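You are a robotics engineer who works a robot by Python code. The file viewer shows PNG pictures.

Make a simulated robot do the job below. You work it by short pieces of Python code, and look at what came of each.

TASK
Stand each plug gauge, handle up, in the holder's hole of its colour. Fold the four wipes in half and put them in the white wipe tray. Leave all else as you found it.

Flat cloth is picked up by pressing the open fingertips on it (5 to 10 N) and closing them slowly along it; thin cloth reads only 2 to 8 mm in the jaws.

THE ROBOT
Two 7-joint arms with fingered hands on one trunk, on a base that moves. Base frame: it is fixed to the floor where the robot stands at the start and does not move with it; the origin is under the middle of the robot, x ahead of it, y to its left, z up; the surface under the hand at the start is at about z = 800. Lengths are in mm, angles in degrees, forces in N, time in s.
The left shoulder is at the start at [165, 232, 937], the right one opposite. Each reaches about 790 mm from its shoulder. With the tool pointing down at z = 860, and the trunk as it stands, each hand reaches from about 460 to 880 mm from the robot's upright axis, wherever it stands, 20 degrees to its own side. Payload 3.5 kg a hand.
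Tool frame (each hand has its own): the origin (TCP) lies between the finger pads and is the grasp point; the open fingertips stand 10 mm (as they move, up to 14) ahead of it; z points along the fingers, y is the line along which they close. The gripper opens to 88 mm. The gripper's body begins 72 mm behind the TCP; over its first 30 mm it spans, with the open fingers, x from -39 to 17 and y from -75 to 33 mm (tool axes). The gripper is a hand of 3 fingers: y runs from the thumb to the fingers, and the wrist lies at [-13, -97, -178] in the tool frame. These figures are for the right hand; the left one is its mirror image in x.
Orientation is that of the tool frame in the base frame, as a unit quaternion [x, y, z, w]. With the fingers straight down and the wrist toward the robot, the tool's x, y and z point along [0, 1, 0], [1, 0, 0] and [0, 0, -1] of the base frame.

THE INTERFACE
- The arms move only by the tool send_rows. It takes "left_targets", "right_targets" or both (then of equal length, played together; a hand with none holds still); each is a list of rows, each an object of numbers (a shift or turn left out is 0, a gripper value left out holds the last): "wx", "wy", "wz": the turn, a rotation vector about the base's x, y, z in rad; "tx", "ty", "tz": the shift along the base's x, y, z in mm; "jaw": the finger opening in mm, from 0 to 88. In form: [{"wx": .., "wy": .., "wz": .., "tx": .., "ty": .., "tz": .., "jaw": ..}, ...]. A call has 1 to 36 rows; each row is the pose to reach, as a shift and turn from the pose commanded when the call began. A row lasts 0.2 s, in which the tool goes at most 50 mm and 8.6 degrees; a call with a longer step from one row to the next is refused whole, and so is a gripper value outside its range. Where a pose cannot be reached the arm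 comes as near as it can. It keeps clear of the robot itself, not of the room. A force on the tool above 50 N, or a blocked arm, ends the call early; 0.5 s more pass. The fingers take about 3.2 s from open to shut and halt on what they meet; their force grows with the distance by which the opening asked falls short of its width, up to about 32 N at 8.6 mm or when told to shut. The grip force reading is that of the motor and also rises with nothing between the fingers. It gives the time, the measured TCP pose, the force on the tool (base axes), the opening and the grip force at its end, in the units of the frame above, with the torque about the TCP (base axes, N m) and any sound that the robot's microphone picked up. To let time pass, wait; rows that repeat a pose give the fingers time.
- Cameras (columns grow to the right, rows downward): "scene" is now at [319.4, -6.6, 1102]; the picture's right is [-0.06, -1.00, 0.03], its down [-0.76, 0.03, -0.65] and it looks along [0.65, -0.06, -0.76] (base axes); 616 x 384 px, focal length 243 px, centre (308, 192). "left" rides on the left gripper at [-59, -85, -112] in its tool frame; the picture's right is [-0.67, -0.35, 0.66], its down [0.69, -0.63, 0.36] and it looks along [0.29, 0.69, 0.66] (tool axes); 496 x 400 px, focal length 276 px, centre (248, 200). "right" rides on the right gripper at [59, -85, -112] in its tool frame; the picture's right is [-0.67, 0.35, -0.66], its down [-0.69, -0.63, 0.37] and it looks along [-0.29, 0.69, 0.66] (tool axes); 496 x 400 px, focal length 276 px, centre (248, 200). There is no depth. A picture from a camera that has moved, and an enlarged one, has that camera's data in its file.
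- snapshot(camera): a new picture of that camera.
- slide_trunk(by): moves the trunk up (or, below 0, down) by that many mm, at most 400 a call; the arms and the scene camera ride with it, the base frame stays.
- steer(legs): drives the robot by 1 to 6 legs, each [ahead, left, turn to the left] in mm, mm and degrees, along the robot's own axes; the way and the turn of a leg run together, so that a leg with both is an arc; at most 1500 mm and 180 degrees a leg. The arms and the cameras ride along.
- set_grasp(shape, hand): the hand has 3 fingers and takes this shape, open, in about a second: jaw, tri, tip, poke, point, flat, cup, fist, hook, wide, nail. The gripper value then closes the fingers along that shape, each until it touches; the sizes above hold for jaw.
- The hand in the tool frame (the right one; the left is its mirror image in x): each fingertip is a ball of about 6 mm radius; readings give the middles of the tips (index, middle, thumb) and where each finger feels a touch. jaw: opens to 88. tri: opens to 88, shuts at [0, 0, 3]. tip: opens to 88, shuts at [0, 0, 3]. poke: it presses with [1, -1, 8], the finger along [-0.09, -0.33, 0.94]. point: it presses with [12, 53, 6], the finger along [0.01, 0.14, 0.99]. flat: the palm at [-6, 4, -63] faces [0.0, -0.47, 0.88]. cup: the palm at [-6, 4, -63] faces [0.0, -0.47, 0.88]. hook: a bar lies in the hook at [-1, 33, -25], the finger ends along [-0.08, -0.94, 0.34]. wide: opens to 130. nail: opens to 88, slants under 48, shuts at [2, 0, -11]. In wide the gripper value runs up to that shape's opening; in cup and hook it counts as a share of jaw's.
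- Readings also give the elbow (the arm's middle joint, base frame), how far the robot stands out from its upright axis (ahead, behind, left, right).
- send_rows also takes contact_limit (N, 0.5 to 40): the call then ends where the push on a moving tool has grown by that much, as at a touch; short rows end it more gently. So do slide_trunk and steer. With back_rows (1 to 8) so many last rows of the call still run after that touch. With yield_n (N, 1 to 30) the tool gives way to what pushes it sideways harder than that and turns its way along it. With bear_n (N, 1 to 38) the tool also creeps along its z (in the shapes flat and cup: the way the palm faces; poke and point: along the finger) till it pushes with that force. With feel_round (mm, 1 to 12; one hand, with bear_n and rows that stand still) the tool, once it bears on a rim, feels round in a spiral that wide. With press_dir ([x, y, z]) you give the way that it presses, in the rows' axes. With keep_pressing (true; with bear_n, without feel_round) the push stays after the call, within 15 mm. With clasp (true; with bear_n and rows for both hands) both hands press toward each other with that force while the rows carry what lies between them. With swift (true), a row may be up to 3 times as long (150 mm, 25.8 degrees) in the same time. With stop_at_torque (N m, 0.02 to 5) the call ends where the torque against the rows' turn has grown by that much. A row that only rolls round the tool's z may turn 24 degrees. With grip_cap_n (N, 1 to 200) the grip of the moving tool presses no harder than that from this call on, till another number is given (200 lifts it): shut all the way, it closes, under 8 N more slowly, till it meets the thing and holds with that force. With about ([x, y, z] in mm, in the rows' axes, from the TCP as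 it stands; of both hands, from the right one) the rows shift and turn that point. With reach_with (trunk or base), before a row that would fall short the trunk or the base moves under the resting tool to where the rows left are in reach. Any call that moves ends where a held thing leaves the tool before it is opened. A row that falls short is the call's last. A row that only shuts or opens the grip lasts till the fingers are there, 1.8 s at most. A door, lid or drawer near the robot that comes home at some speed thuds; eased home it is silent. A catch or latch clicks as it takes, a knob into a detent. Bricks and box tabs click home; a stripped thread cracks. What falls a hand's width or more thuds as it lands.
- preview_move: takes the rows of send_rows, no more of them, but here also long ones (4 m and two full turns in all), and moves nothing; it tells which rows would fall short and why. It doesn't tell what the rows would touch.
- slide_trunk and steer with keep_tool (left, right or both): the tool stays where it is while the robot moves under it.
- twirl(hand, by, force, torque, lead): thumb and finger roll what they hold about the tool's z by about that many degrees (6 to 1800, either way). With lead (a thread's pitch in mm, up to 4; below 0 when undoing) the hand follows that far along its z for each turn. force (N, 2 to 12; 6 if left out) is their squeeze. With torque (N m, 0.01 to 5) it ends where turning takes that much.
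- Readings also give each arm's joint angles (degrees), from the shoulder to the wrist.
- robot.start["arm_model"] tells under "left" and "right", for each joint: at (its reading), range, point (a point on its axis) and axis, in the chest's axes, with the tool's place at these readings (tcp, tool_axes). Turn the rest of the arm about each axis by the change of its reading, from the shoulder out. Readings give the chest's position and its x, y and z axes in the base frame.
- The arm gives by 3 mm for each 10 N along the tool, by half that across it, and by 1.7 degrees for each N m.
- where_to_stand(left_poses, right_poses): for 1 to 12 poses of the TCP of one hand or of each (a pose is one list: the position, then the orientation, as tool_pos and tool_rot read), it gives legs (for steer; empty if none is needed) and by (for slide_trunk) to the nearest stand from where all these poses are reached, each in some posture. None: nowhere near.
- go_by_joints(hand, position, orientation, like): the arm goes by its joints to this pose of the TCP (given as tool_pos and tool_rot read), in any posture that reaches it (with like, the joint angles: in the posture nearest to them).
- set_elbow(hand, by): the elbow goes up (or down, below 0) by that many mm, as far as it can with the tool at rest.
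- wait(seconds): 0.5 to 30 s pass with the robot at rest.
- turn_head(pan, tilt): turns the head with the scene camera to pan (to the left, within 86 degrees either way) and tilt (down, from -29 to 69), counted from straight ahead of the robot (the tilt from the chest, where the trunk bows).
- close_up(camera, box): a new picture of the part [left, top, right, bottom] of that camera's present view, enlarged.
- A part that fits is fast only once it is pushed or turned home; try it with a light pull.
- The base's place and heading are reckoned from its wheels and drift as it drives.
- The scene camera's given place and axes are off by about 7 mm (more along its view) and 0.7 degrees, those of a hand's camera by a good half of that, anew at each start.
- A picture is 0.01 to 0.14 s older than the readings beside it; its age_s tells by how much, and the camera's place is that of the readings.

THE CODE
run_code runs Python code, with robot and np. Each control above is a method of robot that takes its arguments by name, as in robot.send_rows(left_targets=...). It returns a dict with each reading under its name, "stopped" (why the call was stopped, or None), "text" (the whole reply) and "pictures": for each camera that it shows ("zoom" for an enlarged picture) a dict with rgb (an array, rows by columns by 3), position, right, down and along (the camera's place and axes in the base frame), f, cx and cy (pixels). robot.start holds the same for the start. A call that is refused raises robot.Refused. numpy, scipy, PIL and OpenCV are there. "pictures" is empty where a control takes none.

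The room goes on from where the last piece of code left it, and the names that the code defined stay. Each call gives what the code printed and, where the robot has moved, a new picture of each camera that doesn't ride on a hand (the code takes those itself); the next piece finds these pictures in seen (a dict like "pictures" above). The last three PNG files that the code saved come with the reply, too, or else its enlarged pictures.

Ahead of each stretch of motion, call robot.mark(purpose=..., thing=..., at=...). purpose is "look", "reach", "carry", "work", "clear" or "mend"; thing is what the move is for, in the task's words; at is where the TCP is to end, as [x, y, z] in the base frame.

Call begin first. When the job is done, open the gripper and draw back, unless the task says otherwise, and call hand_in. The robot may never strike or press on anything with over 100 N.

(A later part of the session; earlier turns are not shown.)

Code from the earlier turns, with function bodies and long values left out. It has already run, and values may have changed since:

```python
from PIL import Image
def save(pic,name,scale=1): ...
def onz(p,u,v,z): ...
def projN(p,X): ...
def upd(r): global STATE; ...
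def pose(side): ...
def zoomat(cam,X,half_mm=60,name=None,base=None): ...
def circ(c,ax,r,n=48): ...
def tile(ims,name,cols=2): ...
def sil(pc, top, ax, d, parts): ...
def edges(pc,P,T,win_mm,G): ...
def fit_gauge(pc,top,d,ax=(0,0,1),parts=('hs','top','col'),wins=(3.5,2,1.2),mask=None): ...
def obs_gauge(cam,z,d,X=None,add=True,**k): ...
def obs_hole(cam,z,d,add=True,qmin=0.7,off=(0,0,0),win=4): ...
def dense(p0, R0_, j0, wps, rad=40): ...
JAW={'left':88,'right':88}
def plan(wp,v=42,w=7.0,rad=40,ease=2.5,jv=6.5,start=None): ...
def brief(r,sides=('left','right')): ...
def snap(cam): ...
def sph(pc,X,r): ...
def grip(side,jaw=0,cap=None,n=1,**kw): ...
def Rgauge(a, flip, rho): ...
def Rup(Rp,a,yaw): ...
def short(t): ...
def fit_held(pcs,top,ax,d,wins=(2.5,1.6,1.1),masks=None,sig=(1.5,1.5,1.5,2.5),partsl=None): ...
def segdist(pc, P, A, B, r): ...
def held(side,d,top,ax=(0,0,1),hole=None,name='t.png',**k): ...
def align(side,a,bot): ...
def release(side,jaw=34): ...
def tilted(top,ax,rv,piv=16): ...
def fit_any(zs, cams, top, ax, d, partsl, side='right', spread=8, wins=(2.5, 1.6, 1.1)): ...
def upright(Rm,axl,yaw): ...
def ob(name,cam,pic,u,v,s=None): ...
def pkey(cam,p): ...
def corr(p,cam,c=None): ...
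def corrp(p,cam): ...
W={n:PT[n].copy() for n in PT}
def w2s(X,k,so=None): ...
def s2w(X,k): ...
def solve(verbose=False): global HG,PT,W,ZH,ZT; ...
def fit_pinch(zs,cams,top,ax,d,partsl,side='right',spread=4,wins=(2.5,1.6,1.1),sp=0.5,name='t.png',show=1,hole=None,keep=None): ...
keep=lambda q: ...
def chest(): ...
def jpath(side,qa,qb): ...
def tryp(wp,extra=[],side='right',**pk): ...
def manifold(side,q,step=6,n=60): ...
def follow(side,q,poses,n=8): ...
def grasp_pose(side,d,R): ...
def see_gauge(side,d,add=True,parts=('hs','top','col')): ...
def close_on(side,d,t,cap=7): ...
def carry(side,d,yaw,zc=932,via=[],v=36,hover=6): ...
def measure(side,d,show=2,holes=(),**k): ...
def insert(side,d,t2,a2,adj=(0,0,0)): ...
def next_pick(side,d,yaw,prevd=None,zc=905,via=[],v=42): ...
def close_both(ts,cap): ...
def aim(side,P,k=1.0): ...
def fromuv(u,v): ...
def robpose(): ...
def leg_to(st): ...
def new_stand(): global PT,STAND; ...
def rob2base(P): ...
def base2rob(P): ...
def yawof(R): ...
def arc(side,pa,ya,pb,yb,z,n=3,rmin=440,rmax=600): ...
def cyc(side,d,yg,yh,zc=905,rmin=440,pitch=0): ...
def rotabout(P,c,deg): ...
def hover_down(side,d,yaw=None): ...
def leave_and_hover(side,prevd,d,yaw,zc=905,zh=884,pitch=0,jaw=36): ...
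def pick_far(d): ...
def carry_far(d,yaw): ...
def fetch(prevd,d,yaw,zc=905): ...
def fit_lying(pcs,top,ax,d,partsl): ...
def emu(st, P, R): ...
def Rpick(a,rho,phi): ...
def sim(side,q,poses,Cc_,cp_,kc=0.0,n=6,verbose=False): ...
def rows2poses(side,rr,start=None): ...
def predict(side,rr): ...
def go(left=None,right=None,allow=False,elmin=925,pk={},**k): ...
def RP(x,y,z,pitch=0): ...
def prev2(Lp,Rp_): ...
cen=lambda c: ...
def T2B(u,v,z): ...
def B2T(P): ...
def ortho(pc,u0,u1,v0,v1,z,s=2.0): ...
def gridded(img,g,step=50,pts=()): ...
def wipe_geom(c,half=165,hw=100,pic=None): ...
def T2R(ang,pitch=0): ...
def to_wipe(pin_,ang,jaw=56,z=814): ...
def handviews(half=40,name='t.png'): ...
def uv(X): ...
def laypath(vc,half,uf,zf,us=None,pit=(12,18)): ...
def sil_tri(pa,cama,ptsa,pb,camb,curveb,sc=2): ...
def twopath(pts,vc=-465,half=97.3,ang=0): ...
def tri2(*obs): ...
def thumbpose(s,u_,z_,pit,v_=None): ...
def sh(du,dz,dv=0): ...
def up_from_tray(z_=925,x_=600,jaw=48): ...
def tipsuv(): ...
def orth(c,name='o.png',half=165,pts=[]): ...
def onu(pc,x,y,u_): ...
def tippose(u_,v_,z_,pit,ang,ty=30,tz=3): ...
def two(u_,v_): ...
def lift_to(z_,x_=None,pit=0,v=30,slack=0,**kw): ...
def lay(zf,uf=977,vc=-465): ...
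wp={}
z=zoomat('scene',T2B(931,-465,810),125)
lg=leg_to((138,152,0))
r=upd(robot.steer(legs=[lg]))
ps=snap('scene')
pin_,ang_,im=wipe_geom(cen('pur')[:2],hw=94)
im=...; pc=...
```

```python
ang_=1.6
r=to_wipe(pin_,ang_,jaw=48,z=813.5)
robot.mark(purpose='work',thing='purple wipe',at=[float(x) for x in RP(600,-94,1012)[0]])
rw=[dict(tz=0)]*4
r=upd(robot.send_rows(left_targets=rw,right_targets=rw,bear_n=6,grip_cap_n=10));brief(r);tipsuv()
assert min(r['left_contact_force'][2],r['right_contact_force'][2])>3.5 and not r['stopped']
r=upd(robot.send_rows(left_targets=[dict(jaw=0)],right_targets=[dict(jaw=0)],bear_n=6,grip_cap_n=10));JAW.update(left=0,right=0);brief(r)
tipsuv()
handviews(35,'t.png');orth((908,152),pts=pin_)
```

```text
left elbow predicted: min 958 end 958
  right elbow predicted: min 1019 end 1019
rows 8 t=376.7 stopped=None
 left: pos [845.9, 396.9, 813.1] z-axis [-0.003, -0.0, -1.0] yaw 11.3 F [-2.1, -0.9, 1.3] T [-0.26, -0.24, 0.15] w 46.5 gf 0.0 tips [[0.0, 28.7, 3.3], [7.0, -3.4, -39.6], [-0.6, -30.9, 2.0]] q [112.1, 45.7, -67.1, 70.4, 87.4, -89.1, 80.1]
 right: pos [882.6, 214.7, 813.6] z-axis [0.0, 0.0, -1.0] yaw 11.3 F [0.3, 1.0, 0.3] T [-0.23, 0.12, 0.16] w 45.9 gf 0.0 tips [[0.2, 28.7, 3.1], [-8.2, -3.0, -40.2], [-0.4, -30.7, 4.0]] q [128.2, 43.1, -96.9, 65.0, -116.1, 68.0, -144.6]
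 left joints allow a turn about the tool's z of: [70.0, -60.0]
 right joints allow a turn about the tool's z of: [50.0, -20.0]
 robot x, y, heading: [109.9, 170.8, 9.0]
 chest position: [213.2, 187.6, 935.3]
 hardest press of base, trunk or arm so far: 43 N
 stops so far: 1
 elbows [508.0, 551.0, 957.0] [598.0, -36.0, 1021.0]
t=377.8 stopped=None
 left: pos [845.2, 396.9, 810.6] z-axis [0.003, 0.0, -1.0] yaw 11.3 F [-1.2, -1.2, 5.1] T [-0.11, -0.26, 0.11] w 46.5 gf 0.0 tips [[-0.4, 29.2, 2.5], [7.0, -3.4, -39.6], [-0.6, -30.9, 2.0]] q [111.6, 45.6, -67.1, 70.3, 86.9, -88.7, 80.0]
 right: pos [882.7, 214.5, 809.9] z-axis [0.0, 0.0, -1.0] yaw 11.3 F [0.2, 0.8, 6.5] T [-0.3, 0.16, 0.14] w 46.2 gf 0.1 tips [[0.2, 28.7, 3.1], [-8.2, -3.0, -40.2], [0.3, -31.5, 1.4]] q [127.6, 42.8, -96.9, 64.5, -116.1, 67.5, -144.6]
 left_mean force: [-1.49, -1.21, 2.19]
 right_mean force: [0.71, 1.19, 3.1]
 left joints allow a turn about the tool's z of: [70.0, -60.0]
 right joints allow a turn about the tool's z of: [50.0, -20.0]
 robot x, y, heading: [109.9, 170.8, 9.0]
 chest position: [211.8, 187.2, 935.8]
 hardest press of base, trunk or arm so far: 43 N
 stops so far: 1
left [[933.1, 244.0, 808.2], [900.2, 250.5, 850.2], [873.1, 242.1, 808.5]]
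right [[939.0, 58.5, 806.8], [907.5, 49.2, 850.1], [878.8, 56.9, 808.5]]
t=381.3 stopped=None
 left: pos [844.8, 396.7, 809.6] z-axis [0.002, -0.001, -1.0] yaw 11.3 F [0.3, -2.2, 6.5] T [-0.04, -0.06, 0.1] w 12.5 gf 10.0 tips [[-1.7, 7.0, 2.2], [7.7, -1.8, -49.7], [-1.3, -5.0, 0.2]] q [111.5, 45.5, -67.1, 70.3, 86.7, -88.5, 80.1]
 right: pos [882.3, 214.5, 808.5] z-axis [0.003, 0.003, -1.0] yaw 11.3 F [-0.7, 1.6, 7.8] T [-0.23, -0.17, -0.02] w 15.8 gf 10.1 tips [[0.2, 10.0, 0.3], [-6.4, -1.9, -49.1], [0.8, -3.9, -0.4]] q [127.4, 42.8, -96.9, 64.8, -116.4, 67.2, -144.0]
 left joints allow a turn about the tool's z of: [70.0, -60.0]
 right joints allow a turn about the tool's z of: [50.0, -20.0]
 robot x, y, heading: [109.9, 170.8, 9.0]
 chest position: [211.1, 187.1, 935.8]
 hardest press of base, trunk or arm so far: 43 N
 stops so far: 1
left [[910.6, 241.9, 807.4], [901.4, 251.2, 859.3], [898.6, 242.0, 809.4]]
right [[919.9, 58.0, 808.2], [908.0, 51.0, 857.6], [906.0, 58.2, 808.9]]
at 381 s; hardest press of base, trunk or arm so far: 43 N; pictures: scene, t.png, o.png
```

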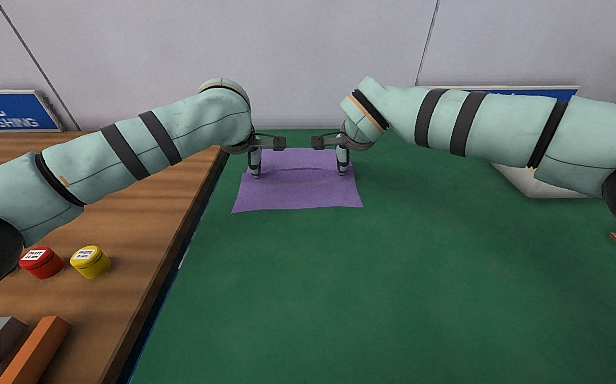

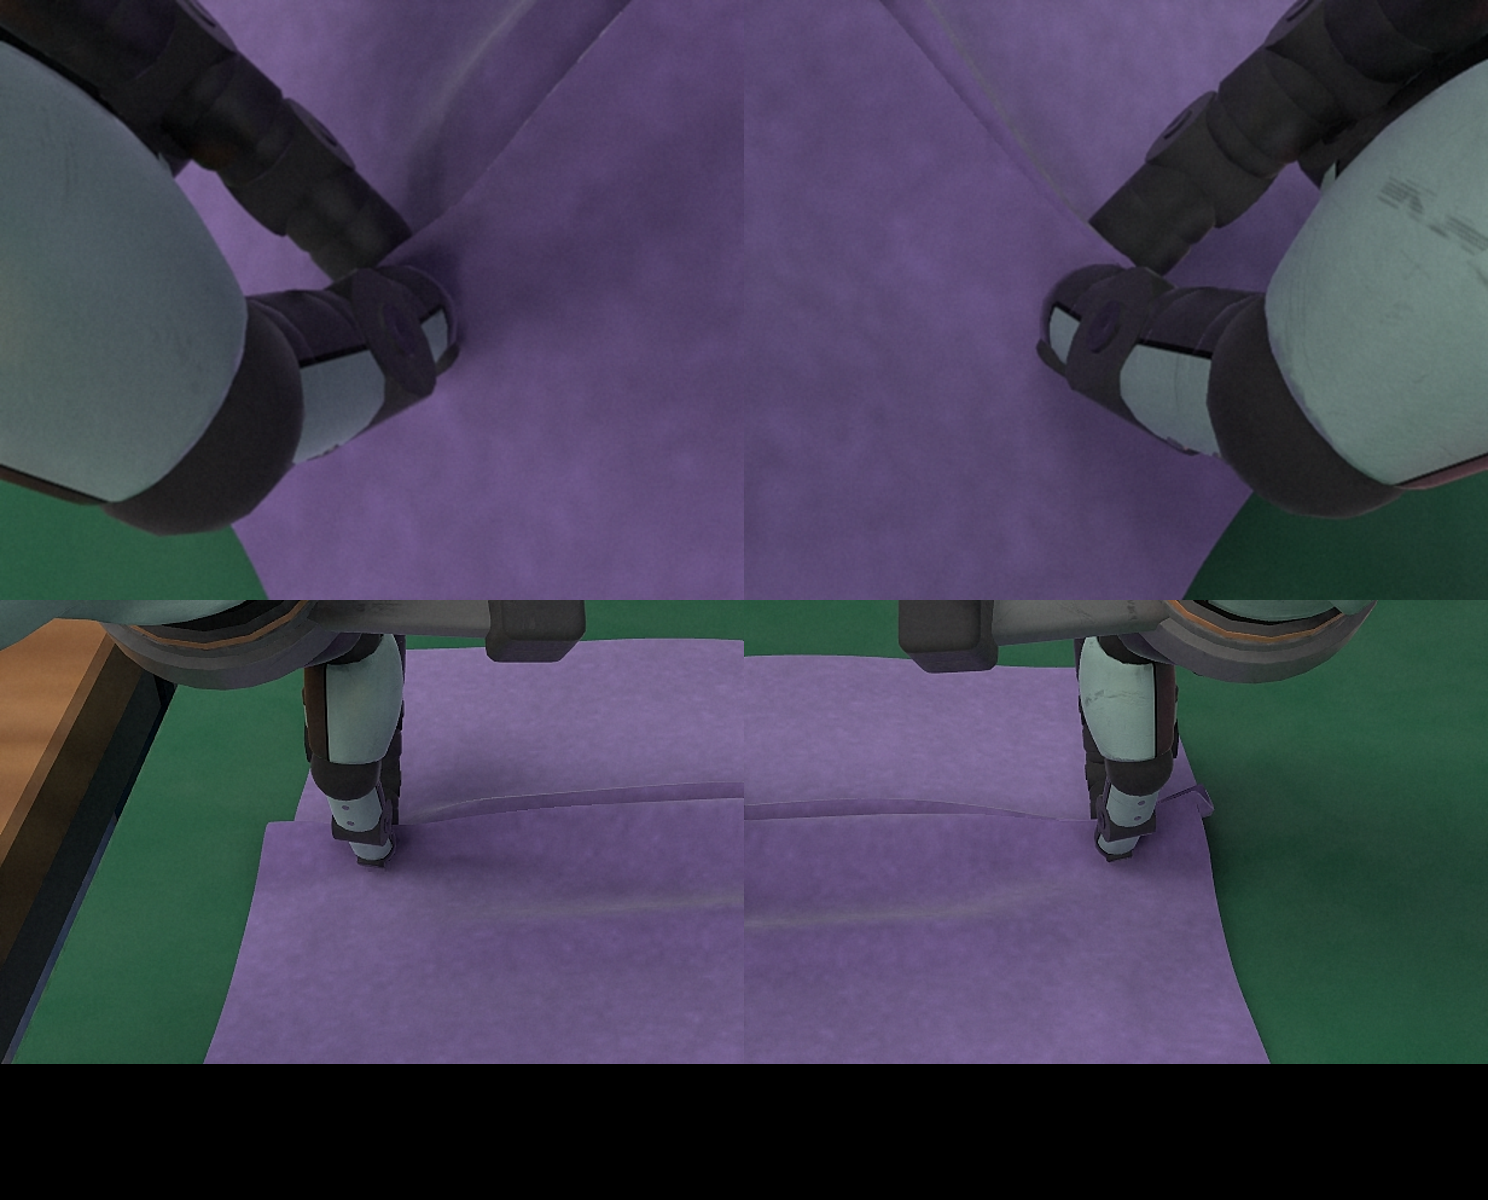

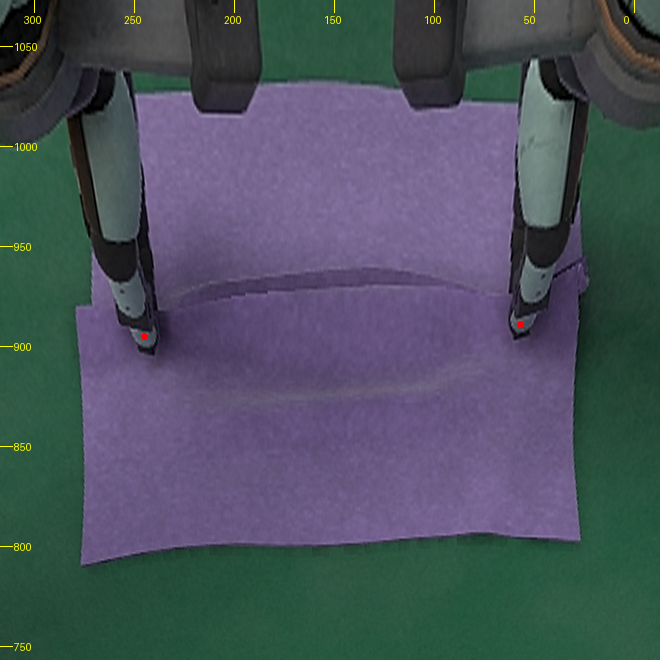

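```python
q={s:base2rob(pose(s)[0]) for s in('left','right')};half=(np.linalg.norm(q['left'][:2]-q['right'][:2])-1)/2
wp={s:[(rob2base([q[s][0],q[s][1],945]),None,None),(*RP(600,sg*half,1012),None)] for s,sg in(('left',1),('right',-1))}
r=go(**wp,pk=dict(v=28,rad=45,ease=5))
c=(pose('left')[0]+pose('right')[0])/2-[0,0,60]
z=zoomat('scene',c,110);save(z,'z.png',2)
pl=snap('left');pr=snap('right')
tile([Image.fromarray(x['rgb']).resize((744,600)) for x in(pl,pr)],'t.png',2)
```

```text
left elbow predicted: min 955 end 1083
  right elbow predicted: min 1018 end 1145
rows 17 t=385.2 stopped=None
 left: pos [688.4, 356.1, 1008.8] z-axis [-0.004, 0.001, -1.0] yaw 8.9 F [-1.4, -1.3, 0.2] T [0.02, -0.24, 0.08] w 9.2 gf 9.8 tips [[-1.7, 7.0, 2.2], [7.7, -1.8, -49.7], [-0.8, -4.8, 0.9]] q [136.1, 59.6, -66.1, 96.0, 123.7, -119.5, 106.2]
 right: pos [717.6, 173.0, 1007.9] z-axis [0.002, -0.007, -1.0] yaw 8.9 F [0.0, 2.7, -0.2] T [-0.42, -0.07, -0.23] w 10.6 gf 10.3 tips [[0.7, 10.2, 2.4], [-6.4, -1.9, -49.1], [1.2, -3.8, 0.6]] q [157.1, 62.2, -96.6, 96.5, -112.4, 95.4, -142.9]
 left joints allow a turn about the tool's z of: [100.0, -70.0]
 right joints allow a turn about the tool's z of: [100.0, -30.0]
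 robot x, y, heading: [109.9, 170.8, 9.0]
 chest position: [212.4, 187.3, 935.4]
 hardest press of base, trunk or arm so far: 43 N
 stops so far: 1
 elbows [451.0, 582.0, 1080.0] [515.0, -119.0, 1144.0]
at 387 s; hardest press of base, trunk or arm so far: 43 N; pictures: scene, z.png, t.png
```

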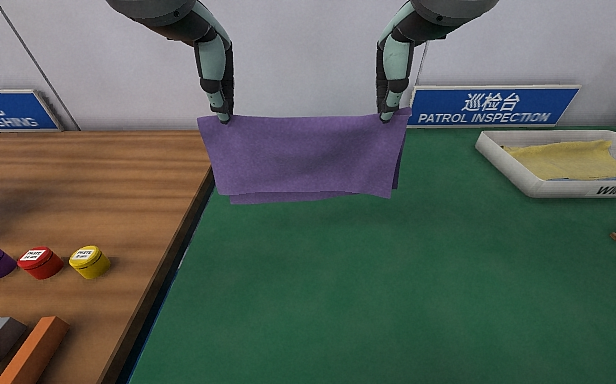

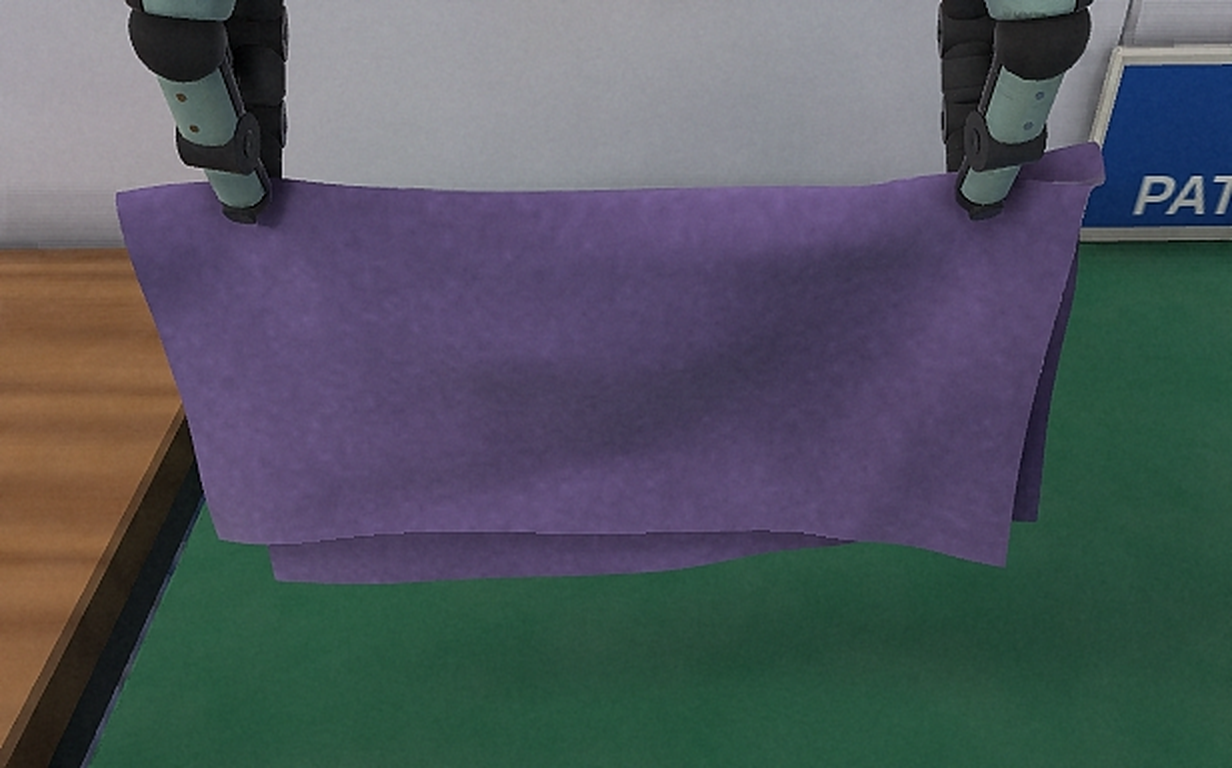

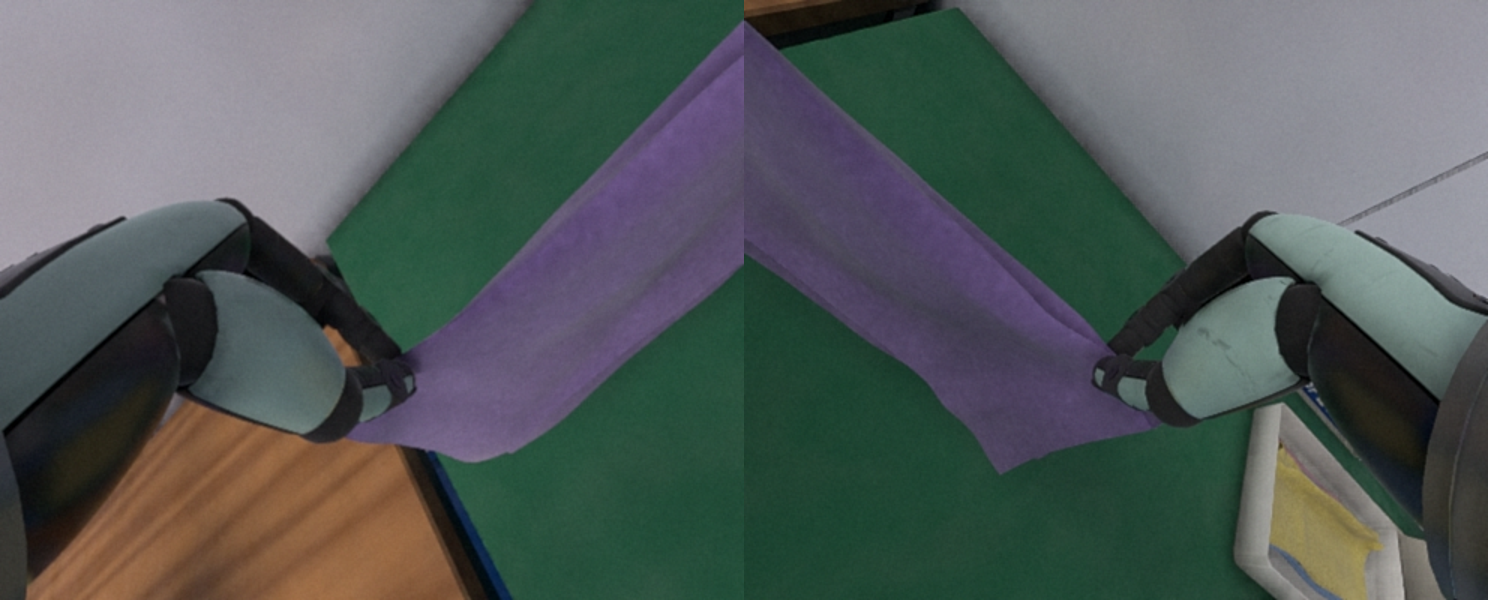

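```python
for nm,a_,cam,pic,b_ in(('nl',(219,540),'left',pl,(465,461)),('fl',(276,580),'left',pl,(513,453)),('nr',(1005,567),'right',pr,(257,474))):
    print(nm,B2T(tri2((z,'scene',a_[0]/2,a_[1]/2),(pic,cam,b_[0]/1.5,b_[1]/1.5))))
print(B2T(pose('left')[0]),B2T(pose('right')[0]))
robot.mark(purpose='carry',thing='purple wipe',at=[float(x) for x in T2B(972,-558,838)])
lg=leg_to((176,-468,0));print(lg);r=upd(robot.steer(legs=[lg]));brief(r);assert not r['stopped']
new_stand()
ps=snap('scene');save(ps,'a_scene.png',2);pc=corr(ps,'scene')
for n in ('screw','h16','h24','h26','h34','g16','g24','g26','g34'): print(n,np.round(2*projN(pc,PT[n]),1),B2T(PT[n]))
```

```text
nl [749.6 269.9 885.9]
fl [740.1 248.5 876. ]
nr [722.   18.6 893.4]
[ 742.5  229.7 1008.8] [ 740.6   44.3 1007.9]
[38.28660521830532, -611.8638876578912, 0.6388389534289588]
t=391.0 stopped=None
 left: pos [823.8, -246.8, 1009.1] z-axis [-0.004, 0.001, -1.0] yaw 9.4 F [-0.6, 0.2, -0.9] T [-0.25, -0.03, 0.06] w 9.2 gf 10.1 tips [[-1.7, 7.0, 2.2], [7.7, -1.8, -49.7], [-0.8, -4.8, 0.9]] q [136.1, 59.6, -66.0, 95.9, 123.7, -119.5, 106.1]
 right: pos [854.6, -429.5, 1007.6] z-axis [-0.003, -0.0, -1.0] yaw 9.4 F [0.6, 1.1, 0.7] T [-0.23, 0.2, -0.06] w 10.6 gf 9.8 tips [[0.7, 10.2, 2.4], [-6.4, -1.9, -49.1], [1.2, -3.8, 0.6]] q [156.9, 62.3, -96.5, 96.5, -112.3, 95.2, -142.7]
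 robot x, y, heading: [245.1, -432.4, 9.6]
 chest position: [349.0, -420.4, 935.4]
 hardest press of base, trunk or arm so far: 43 N
 stops so far: 1
screw [456.8 611.5] [ 646.7 -379.4  810.6]
h16 [520.5 643.2] [ 620.6 -425.8  826.5]
h24 [950.5 640.4] [ 619.9 -674.1  826.4]
h26 [536.4 529.7] [ 695.7 -426.1  826.5]
h34 [893.2 527.8] [ 694.9 -674.4  826.4]
g16 [ 31.5 256.4] [1059.6  226.2  862.5]
g24 [-323.7  442.6] [750.8 203.4 862.4]
g26 [117.6 253.9] [1064.9  126.1  862.6]
g34 [ 98.1 923.4] [ 511.9 -295.3  862.3]
at 391 s; hardest press of base, trunk or arm so far: 43 N; pictures: scene, a_scene.png
```

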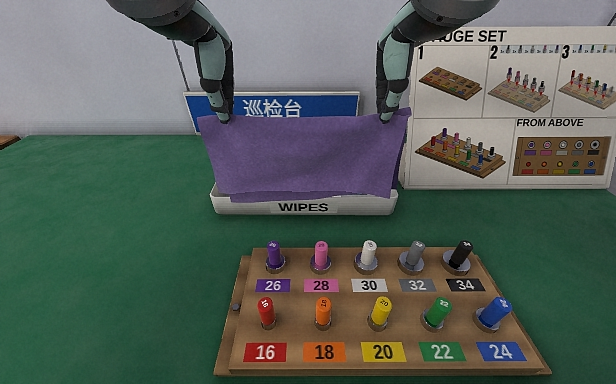

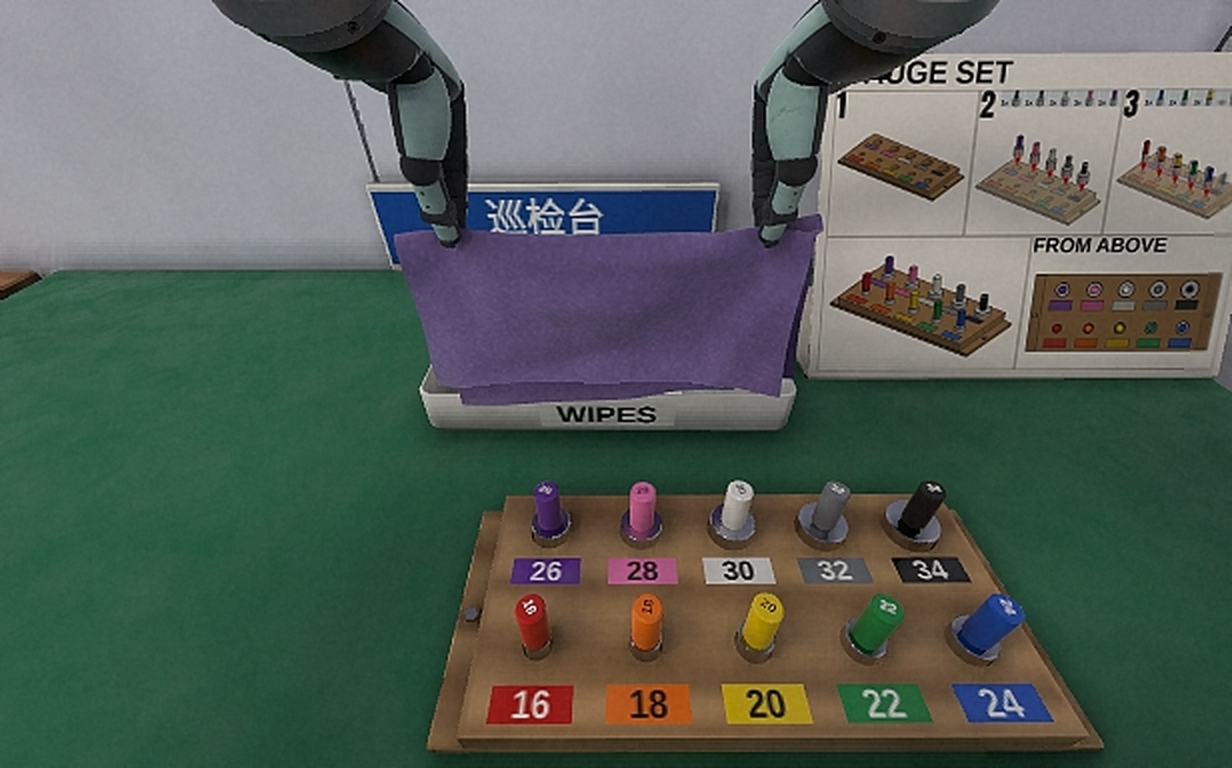

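```python
ob('screw','scene',ps,471.5/2,614/2,0.6);ob('h16','scene',ps,536/2,644/2,1.5);ob('h34','scene',ps,912/2,525/2,1.5);ob('h26','scene',ps,551/2,526/2,1.5)
solve();pc=corr(ps,'scene')
for nm,px,z_ in(('nl base',(434,428),801),('nr base',(784,430),801),('card bl',(807,378),801)):
    print(nm,B2T(onz(pc,px[0]/2,px[1]/2,z_)))
for s in('left','right'):print(s,B2T(pose(s)[0]))
```

```text
cal {'scene': [2.33, -2.95, -2.73, 0.02, 0.16, 0.37], 'left': [-0.06, 2.34, 5.38, -0.29, -0.03, -0.07], 'right': [-3.11, 2.24, -7.17, 0.06, -0.38, 0.29]} zt,hg,zh [800.6  61.8 826.5] rms 0.41 stand [-7.83, -9.32, -0.3] last pose err [0.0, 0.0, -0.05, 0.0, 0.0, -0.0]
nl base [ 823.2 -304.3  801. ]
nr base [ 815.8 -627.3  801. ]
card bl [ 890.8 -672.   801. ]
left [ 776.  -377.8 1009.1]
right [ 774.9 -563.  1007.6]
at 391 s; hardest press of base, trunk or arm so far: 43 N; pictures: none, as the robot has not moved
```

```python
r=lay(836,uf=970,vc=-467)
z=zoomat('scene',T2B(921,-465,810),125);save(z,'z.png',2)
tile([Image.fromarray(snap(s)['rgb']).resize((744,600)) for s in('left','right')],'t.png',2)
```

```text
left elbow predicted: min 957 end 957
  right elbow predicted: min 1021 end 1021
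rows 17 t=395.1 stopped=None
 left: pos [1015.0, -209.3, 835.5] z-axis [0.049, 0.011, -0.999] yaw 9.9 F [-0.9, 0.6, 0.0] T [-0.34, -0.08, 0.08] w 9.2 gf 10.2 tips [[-1.7, 7.0, 2.2], [7.7, -1.8, -49.7], [-0.8, -4.8, 0.9]] q [114.0, 39.7, -63.7, 58.4, 83.8, -85.7, 70.6]
 right: pos [1046.6, -391.5, 836.1] z-axis [0.052, 0.009, -0.999] yaw 9.9 F [-0.8, 1.7, 1.0] T [-0.44, -0.25, -0.02] w 10.6 gf 10.0 tips [[0.7, 10.2, 2.4], [-6.4, -1.9, -49.1], [1.2, -3.8, 0.6]] q [128.8, 41.0, -96.3, 57.4, -115.6, 67.4, -147.7]
 left joints allow a turn about the tool's z of: [60.0, -50.0]
 right joints allow a turn about the tool's z of: [40.0, -10.0]
 robot x, y, heading: [245.1, -432.4, 9.6]
 chest position: [349.9, -419.8, 935.3]
 hardest press of base, trunk or arm so far: 43 N
 stops so far: 1
 elbows [653.0, -83.0, 960.0] [736.0, -628.0, 1022.0]
at 395 s; hardest press of base, trunk or arm so far: 43 N; pictures: scene, z.png, t.png
```

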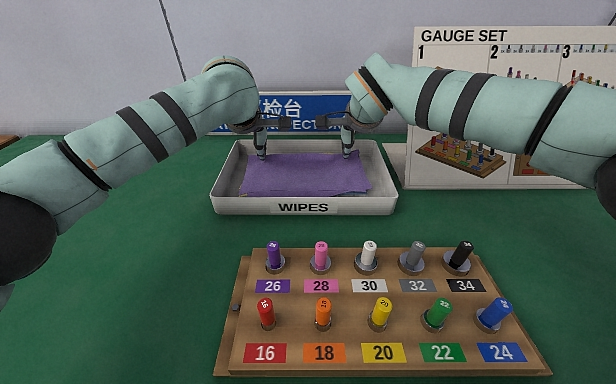

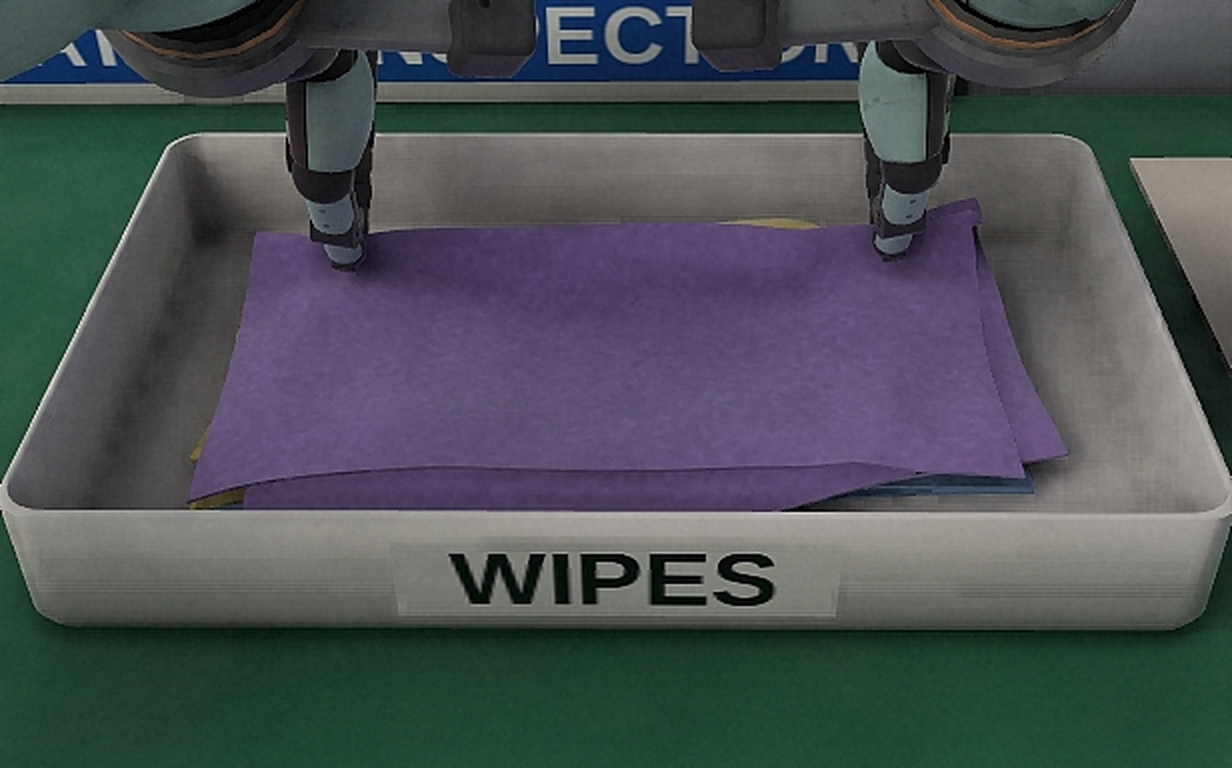

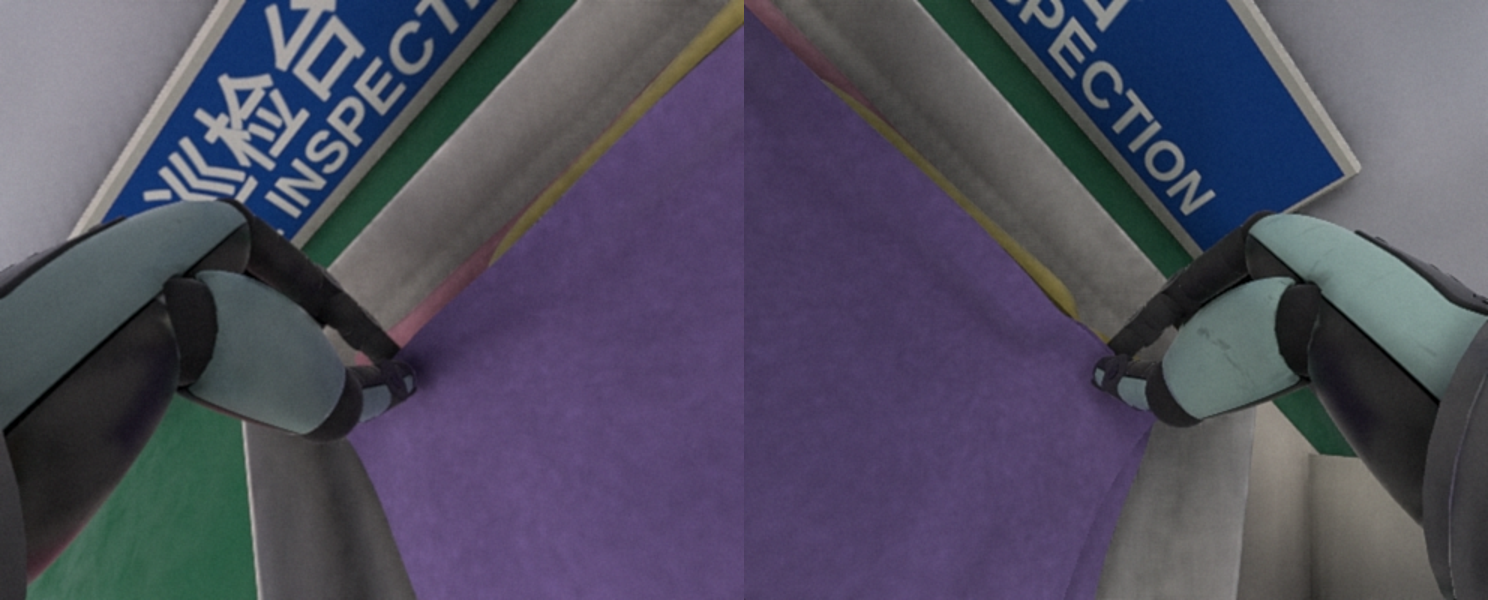

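```python
robot.mark(purpose='clear',thing='purple wipe',at=[float(x) for x in RP(660,-150,985)[0]])
r=upd(robot.send_rows(left_targets=[dict(jaw=22)],right_targets=[dict(jaw=22)]));JAW.update(left=22,right=22)
assert min(r['left_gripper_width'],r['right_gripper_width'])>16
wp={}
for s,sg in(('left',1),('right',-1)):
    q=base2rob(pose(s)[0]);wp[s]=[(rob2base([q[0]-4,q[1],q[2]+45]),None,34),(*RP(655,sg*140,985),80)]
r=go(**wp,pk=dict(v=28,rad=35,ease=2.5))
z=zoomat('scene',T2B(921,-465,815),125);save(z,'z.png',2)
save(zoomat('left',T2B(915,-465,815),140),'a.png',2);save(zoomat('right',T2B(915,-465,815),140),'b.png',2)
```

```text
left elbow predicted: min 961 end 1044
  right elbow predicted: min 1023 end 1119
rows 11 t=399.0 stopped=None
 left: pos [866.7, -185.2, 984.7] z-axis [0.008, -0.006, -1.0] yaw 9.4 F [-0.1, 0.0, 0.0] T [-0.25, -0.05, -0.05] w 79.2 gf 0.1 tips [[-0.6, 44.8, 3.3], [7.6, -3.3, -38.7], [-0.5, -45.9, 1.8]] q [125.8, 62.7, -59.9, 90.9, 114.3, -114.5, 92.7]
 right: pos [913.6, -461.4, 984.8] z-axis [0.001, 0.004, -1.0] yaw 9.5 F [-0.1, 1.6, -0.6] T [-0.21, -0.08, -0.04] w 79.5 gf 0.0 tips [[0.5, 44.8, 2.7], [-8.2, -2.9, -39.9], [-0.2, -46.4, 2.2]] q [150.5, 64.6, -97.3, 90.2, -112.9, 89.1, -148.7]
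 left joints allow a turn about the tool's z of: [100.0, -80.0]
 right joints allow a turn about the tool's z of: [100.0, -20.0]
 robot x, y, heading: [245.1, -432.4, 9.6]
 chest position: [349.2, -419.8, 935.4]
 hardest press of base, trunk or arm so far: 43 N
 stops so far: 1
 elbows [585.9, 2.0, 1041.0] [670.0, -736.0, 1119.0]
at 399 s; hardest press of base, trunk or arm so far: 43 N; pictures: scene, z.png, a.png, b.png
```

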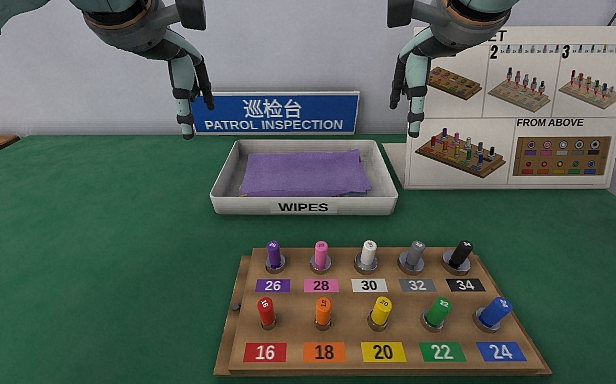

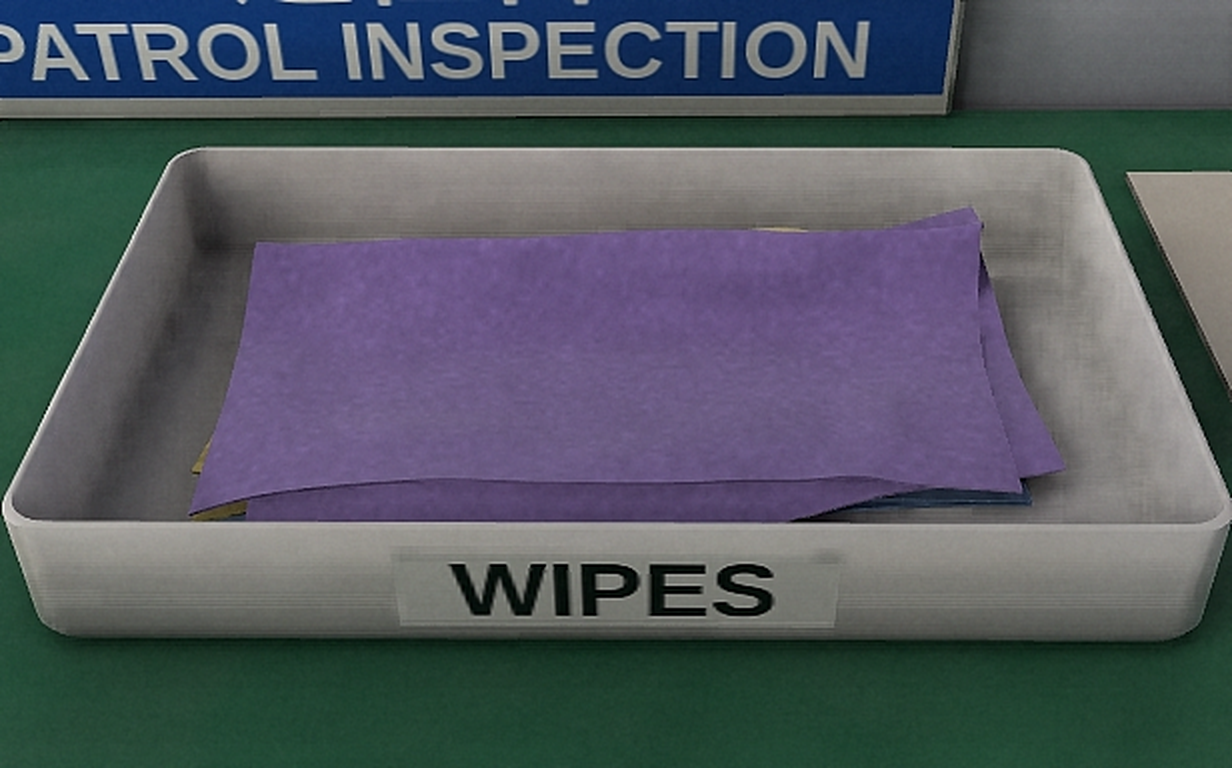

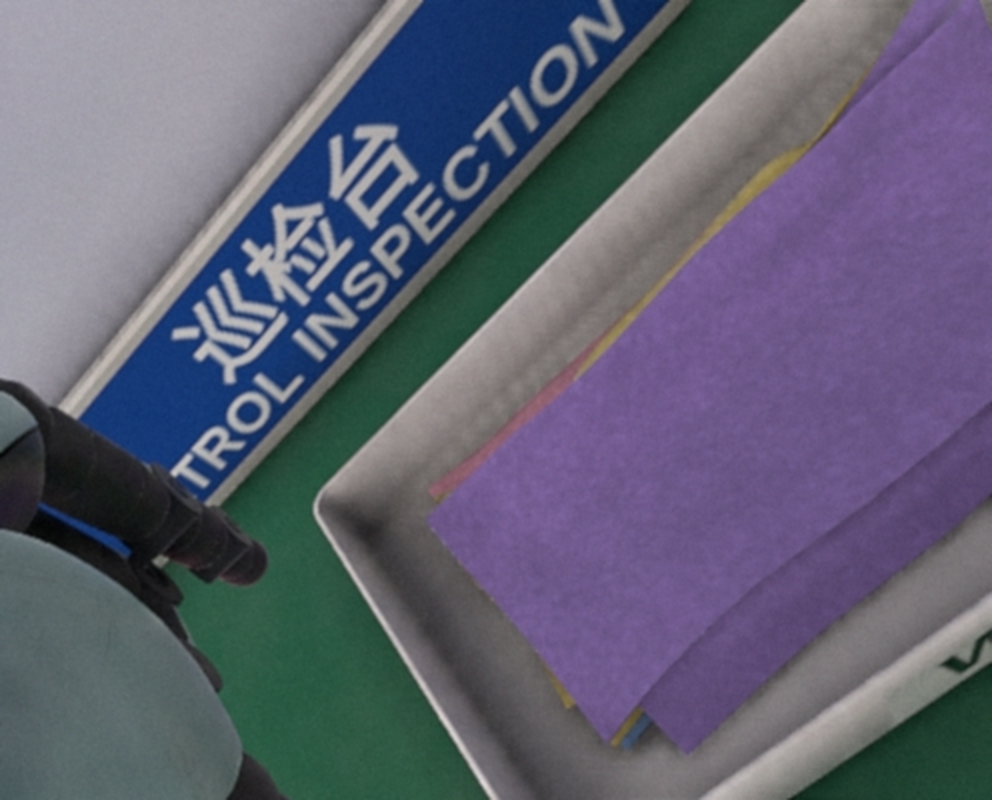

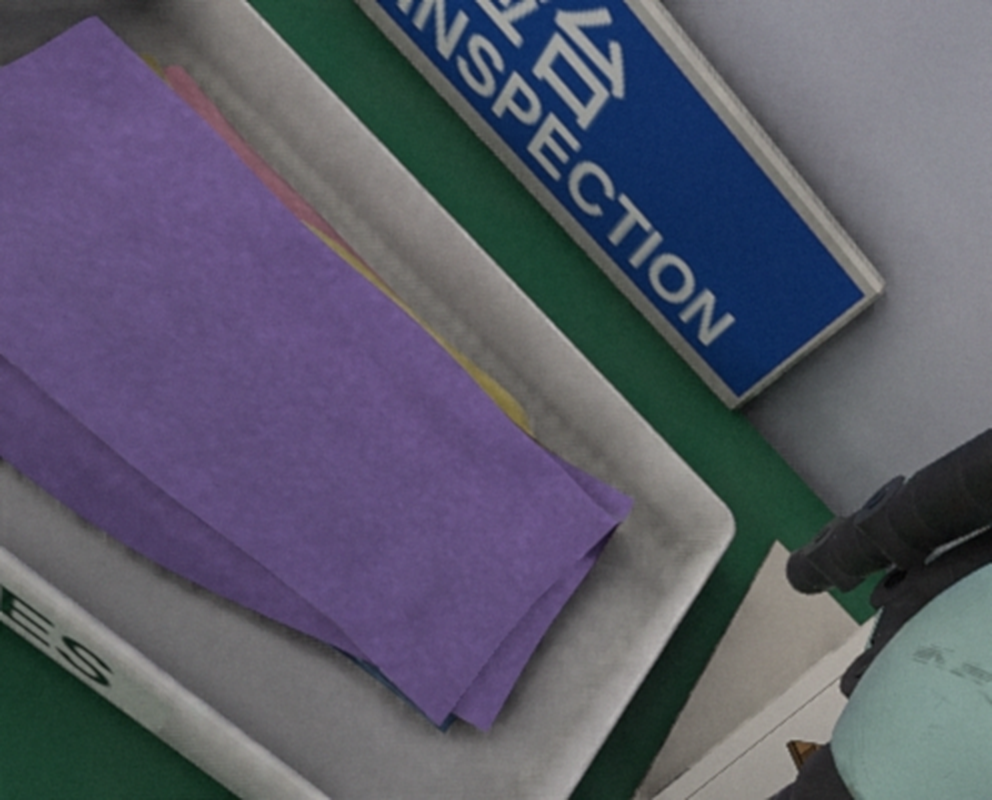

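```python
zl=zoomat('left',T2B(915,-465,815),140);zr=zoomat('right',T2B(915,-465,815),140)
for nm,pic,cam,pts in(('left',zl,'left',[(612,741),(688,752)]),('right',zr,'right',[(441,729),(488,733)])):
    A=[B2T(onz(corr(pic,cam),x/2,y/2,810)) for x,y in pts];print(nm,A,np.linalg.norm(A[0]-A[1]))
for nm,a_,cam,pic,b_ in(('fold l',(256,241),'left',zl,(428,519)),('fold r',(972,208),'right',zr,(631,498))):
    print(nm,B2T(tri2((z,'scene',a_[0]/2,a_[1]/2),(pic,cam,b_[0]/2,b_[1]/2))))
zg=zoomat('scene',T2B(655,-550,845),110);save(zg,'g.png',2)
print(robot.start['pictures'].keys())
save(robot.start['pictures']['scene'],'s0.png',2)
# earlier scene pictures kept in the session that show the jars
cands=[]
for k,v_ in list(globals().items()):
    if isinstance(v_,dict) and 'rgb' in v_ and 'along' in v_: cands.append(k)
print(cands)
```

```text
left [array([ 863.3, -339.5,  810. ]), array([ 844.9, -356.3,  810. ])] 24.962587522188453
right [array([ 867.4, -589. ,  810. ]), array([ 877.4, -603.5,  810. ])] 17.62282386349669
fold l [ 972.8 -343.2  838.9]
fold r [ 981.8 -586.8  844.3]
dict_keys(['scene', 'right', 'left'])
['L0', 'R0', 'S0', 'Z1', 'Z2', 'Z3', 'Z4', 'Z5', 'Z6', 'RZ1', 'RZ2', 'RZ3', 'z', 'LZ1', 'LZ2', 'LZ3', 'Sc', 'ZT1', 'Zc', 'S1', 'ZA', 'ZA2', 'S2', 'ZB', 'S1c', 'S2c', 'Z1c', 'S3', 'ZH3', 'R1', 'RG', 'RH', 'zr', 'R2', 'R3', 'SG', 'R4', 'S4', 'ZL', 'ZL2', 'R5', 'RGa', 'SGa', 'RGb', 'SGb', 'pl', 'L1', 'zl', 'zs_', 'pr', 'S5', 'L2', 'R6', 'L3', 'S6', 'S7', 'L4', 'L5', 'Lc', 'S8', 'L6', 'ZP', 'ZPs', 'S8c', 'L7', 'S9', 'S10', 'ZT2', 'ps', 'pc', 'zz', 'pic', 'ps_yellow', 'zg']
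at 399 s; hardest press of base, trunk or arm so far: 43 N; pictures: g.png, s0.png
```

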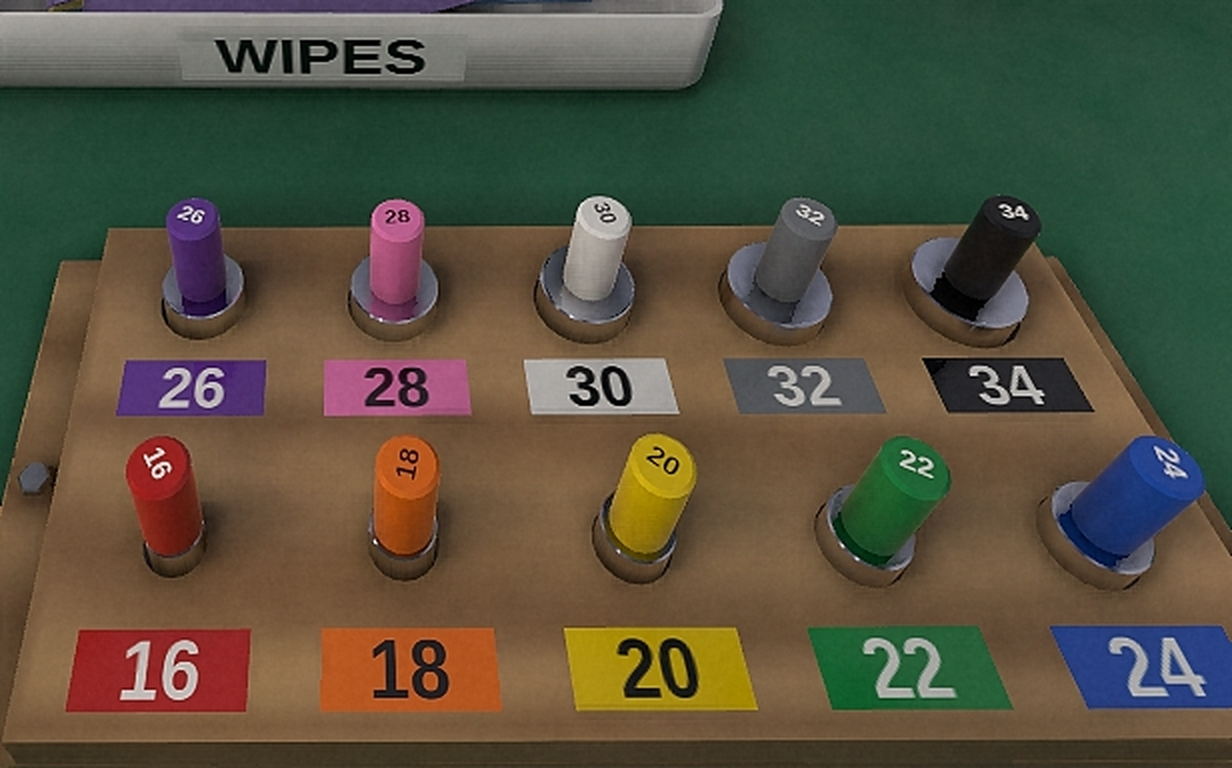

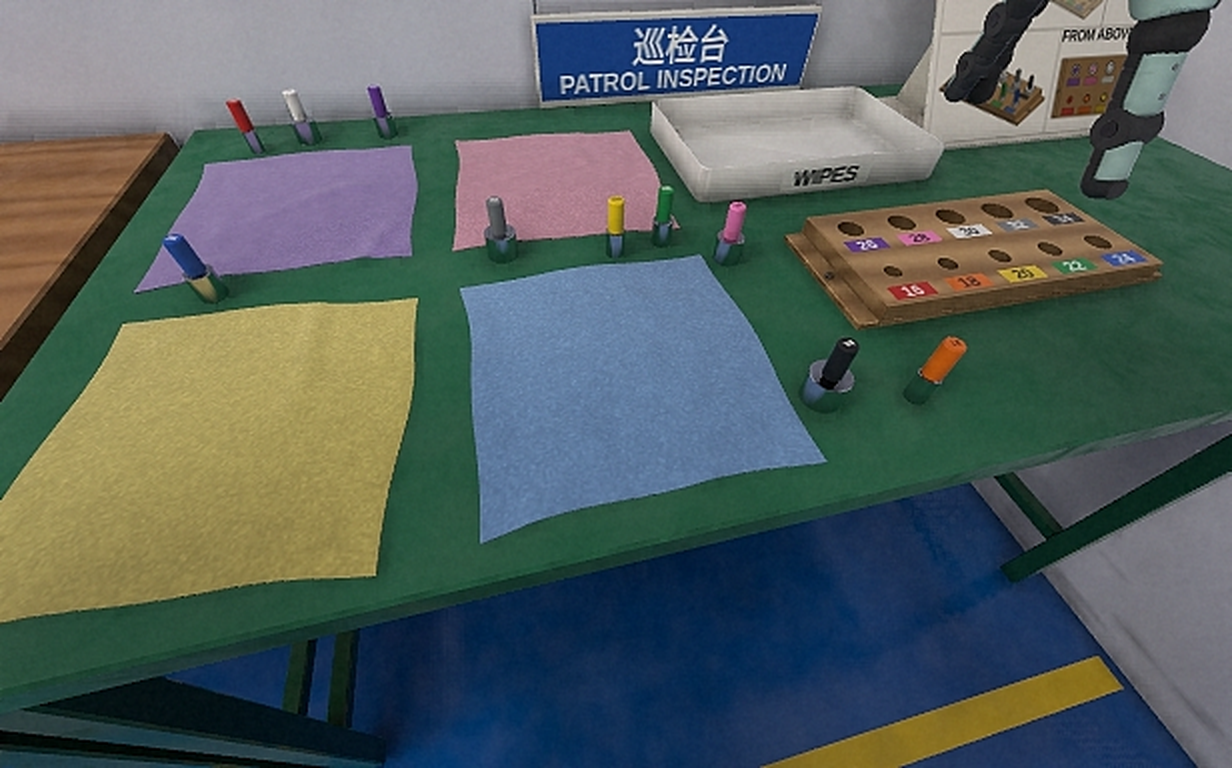

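Request:
hand_in()

```text
Handed in.
```

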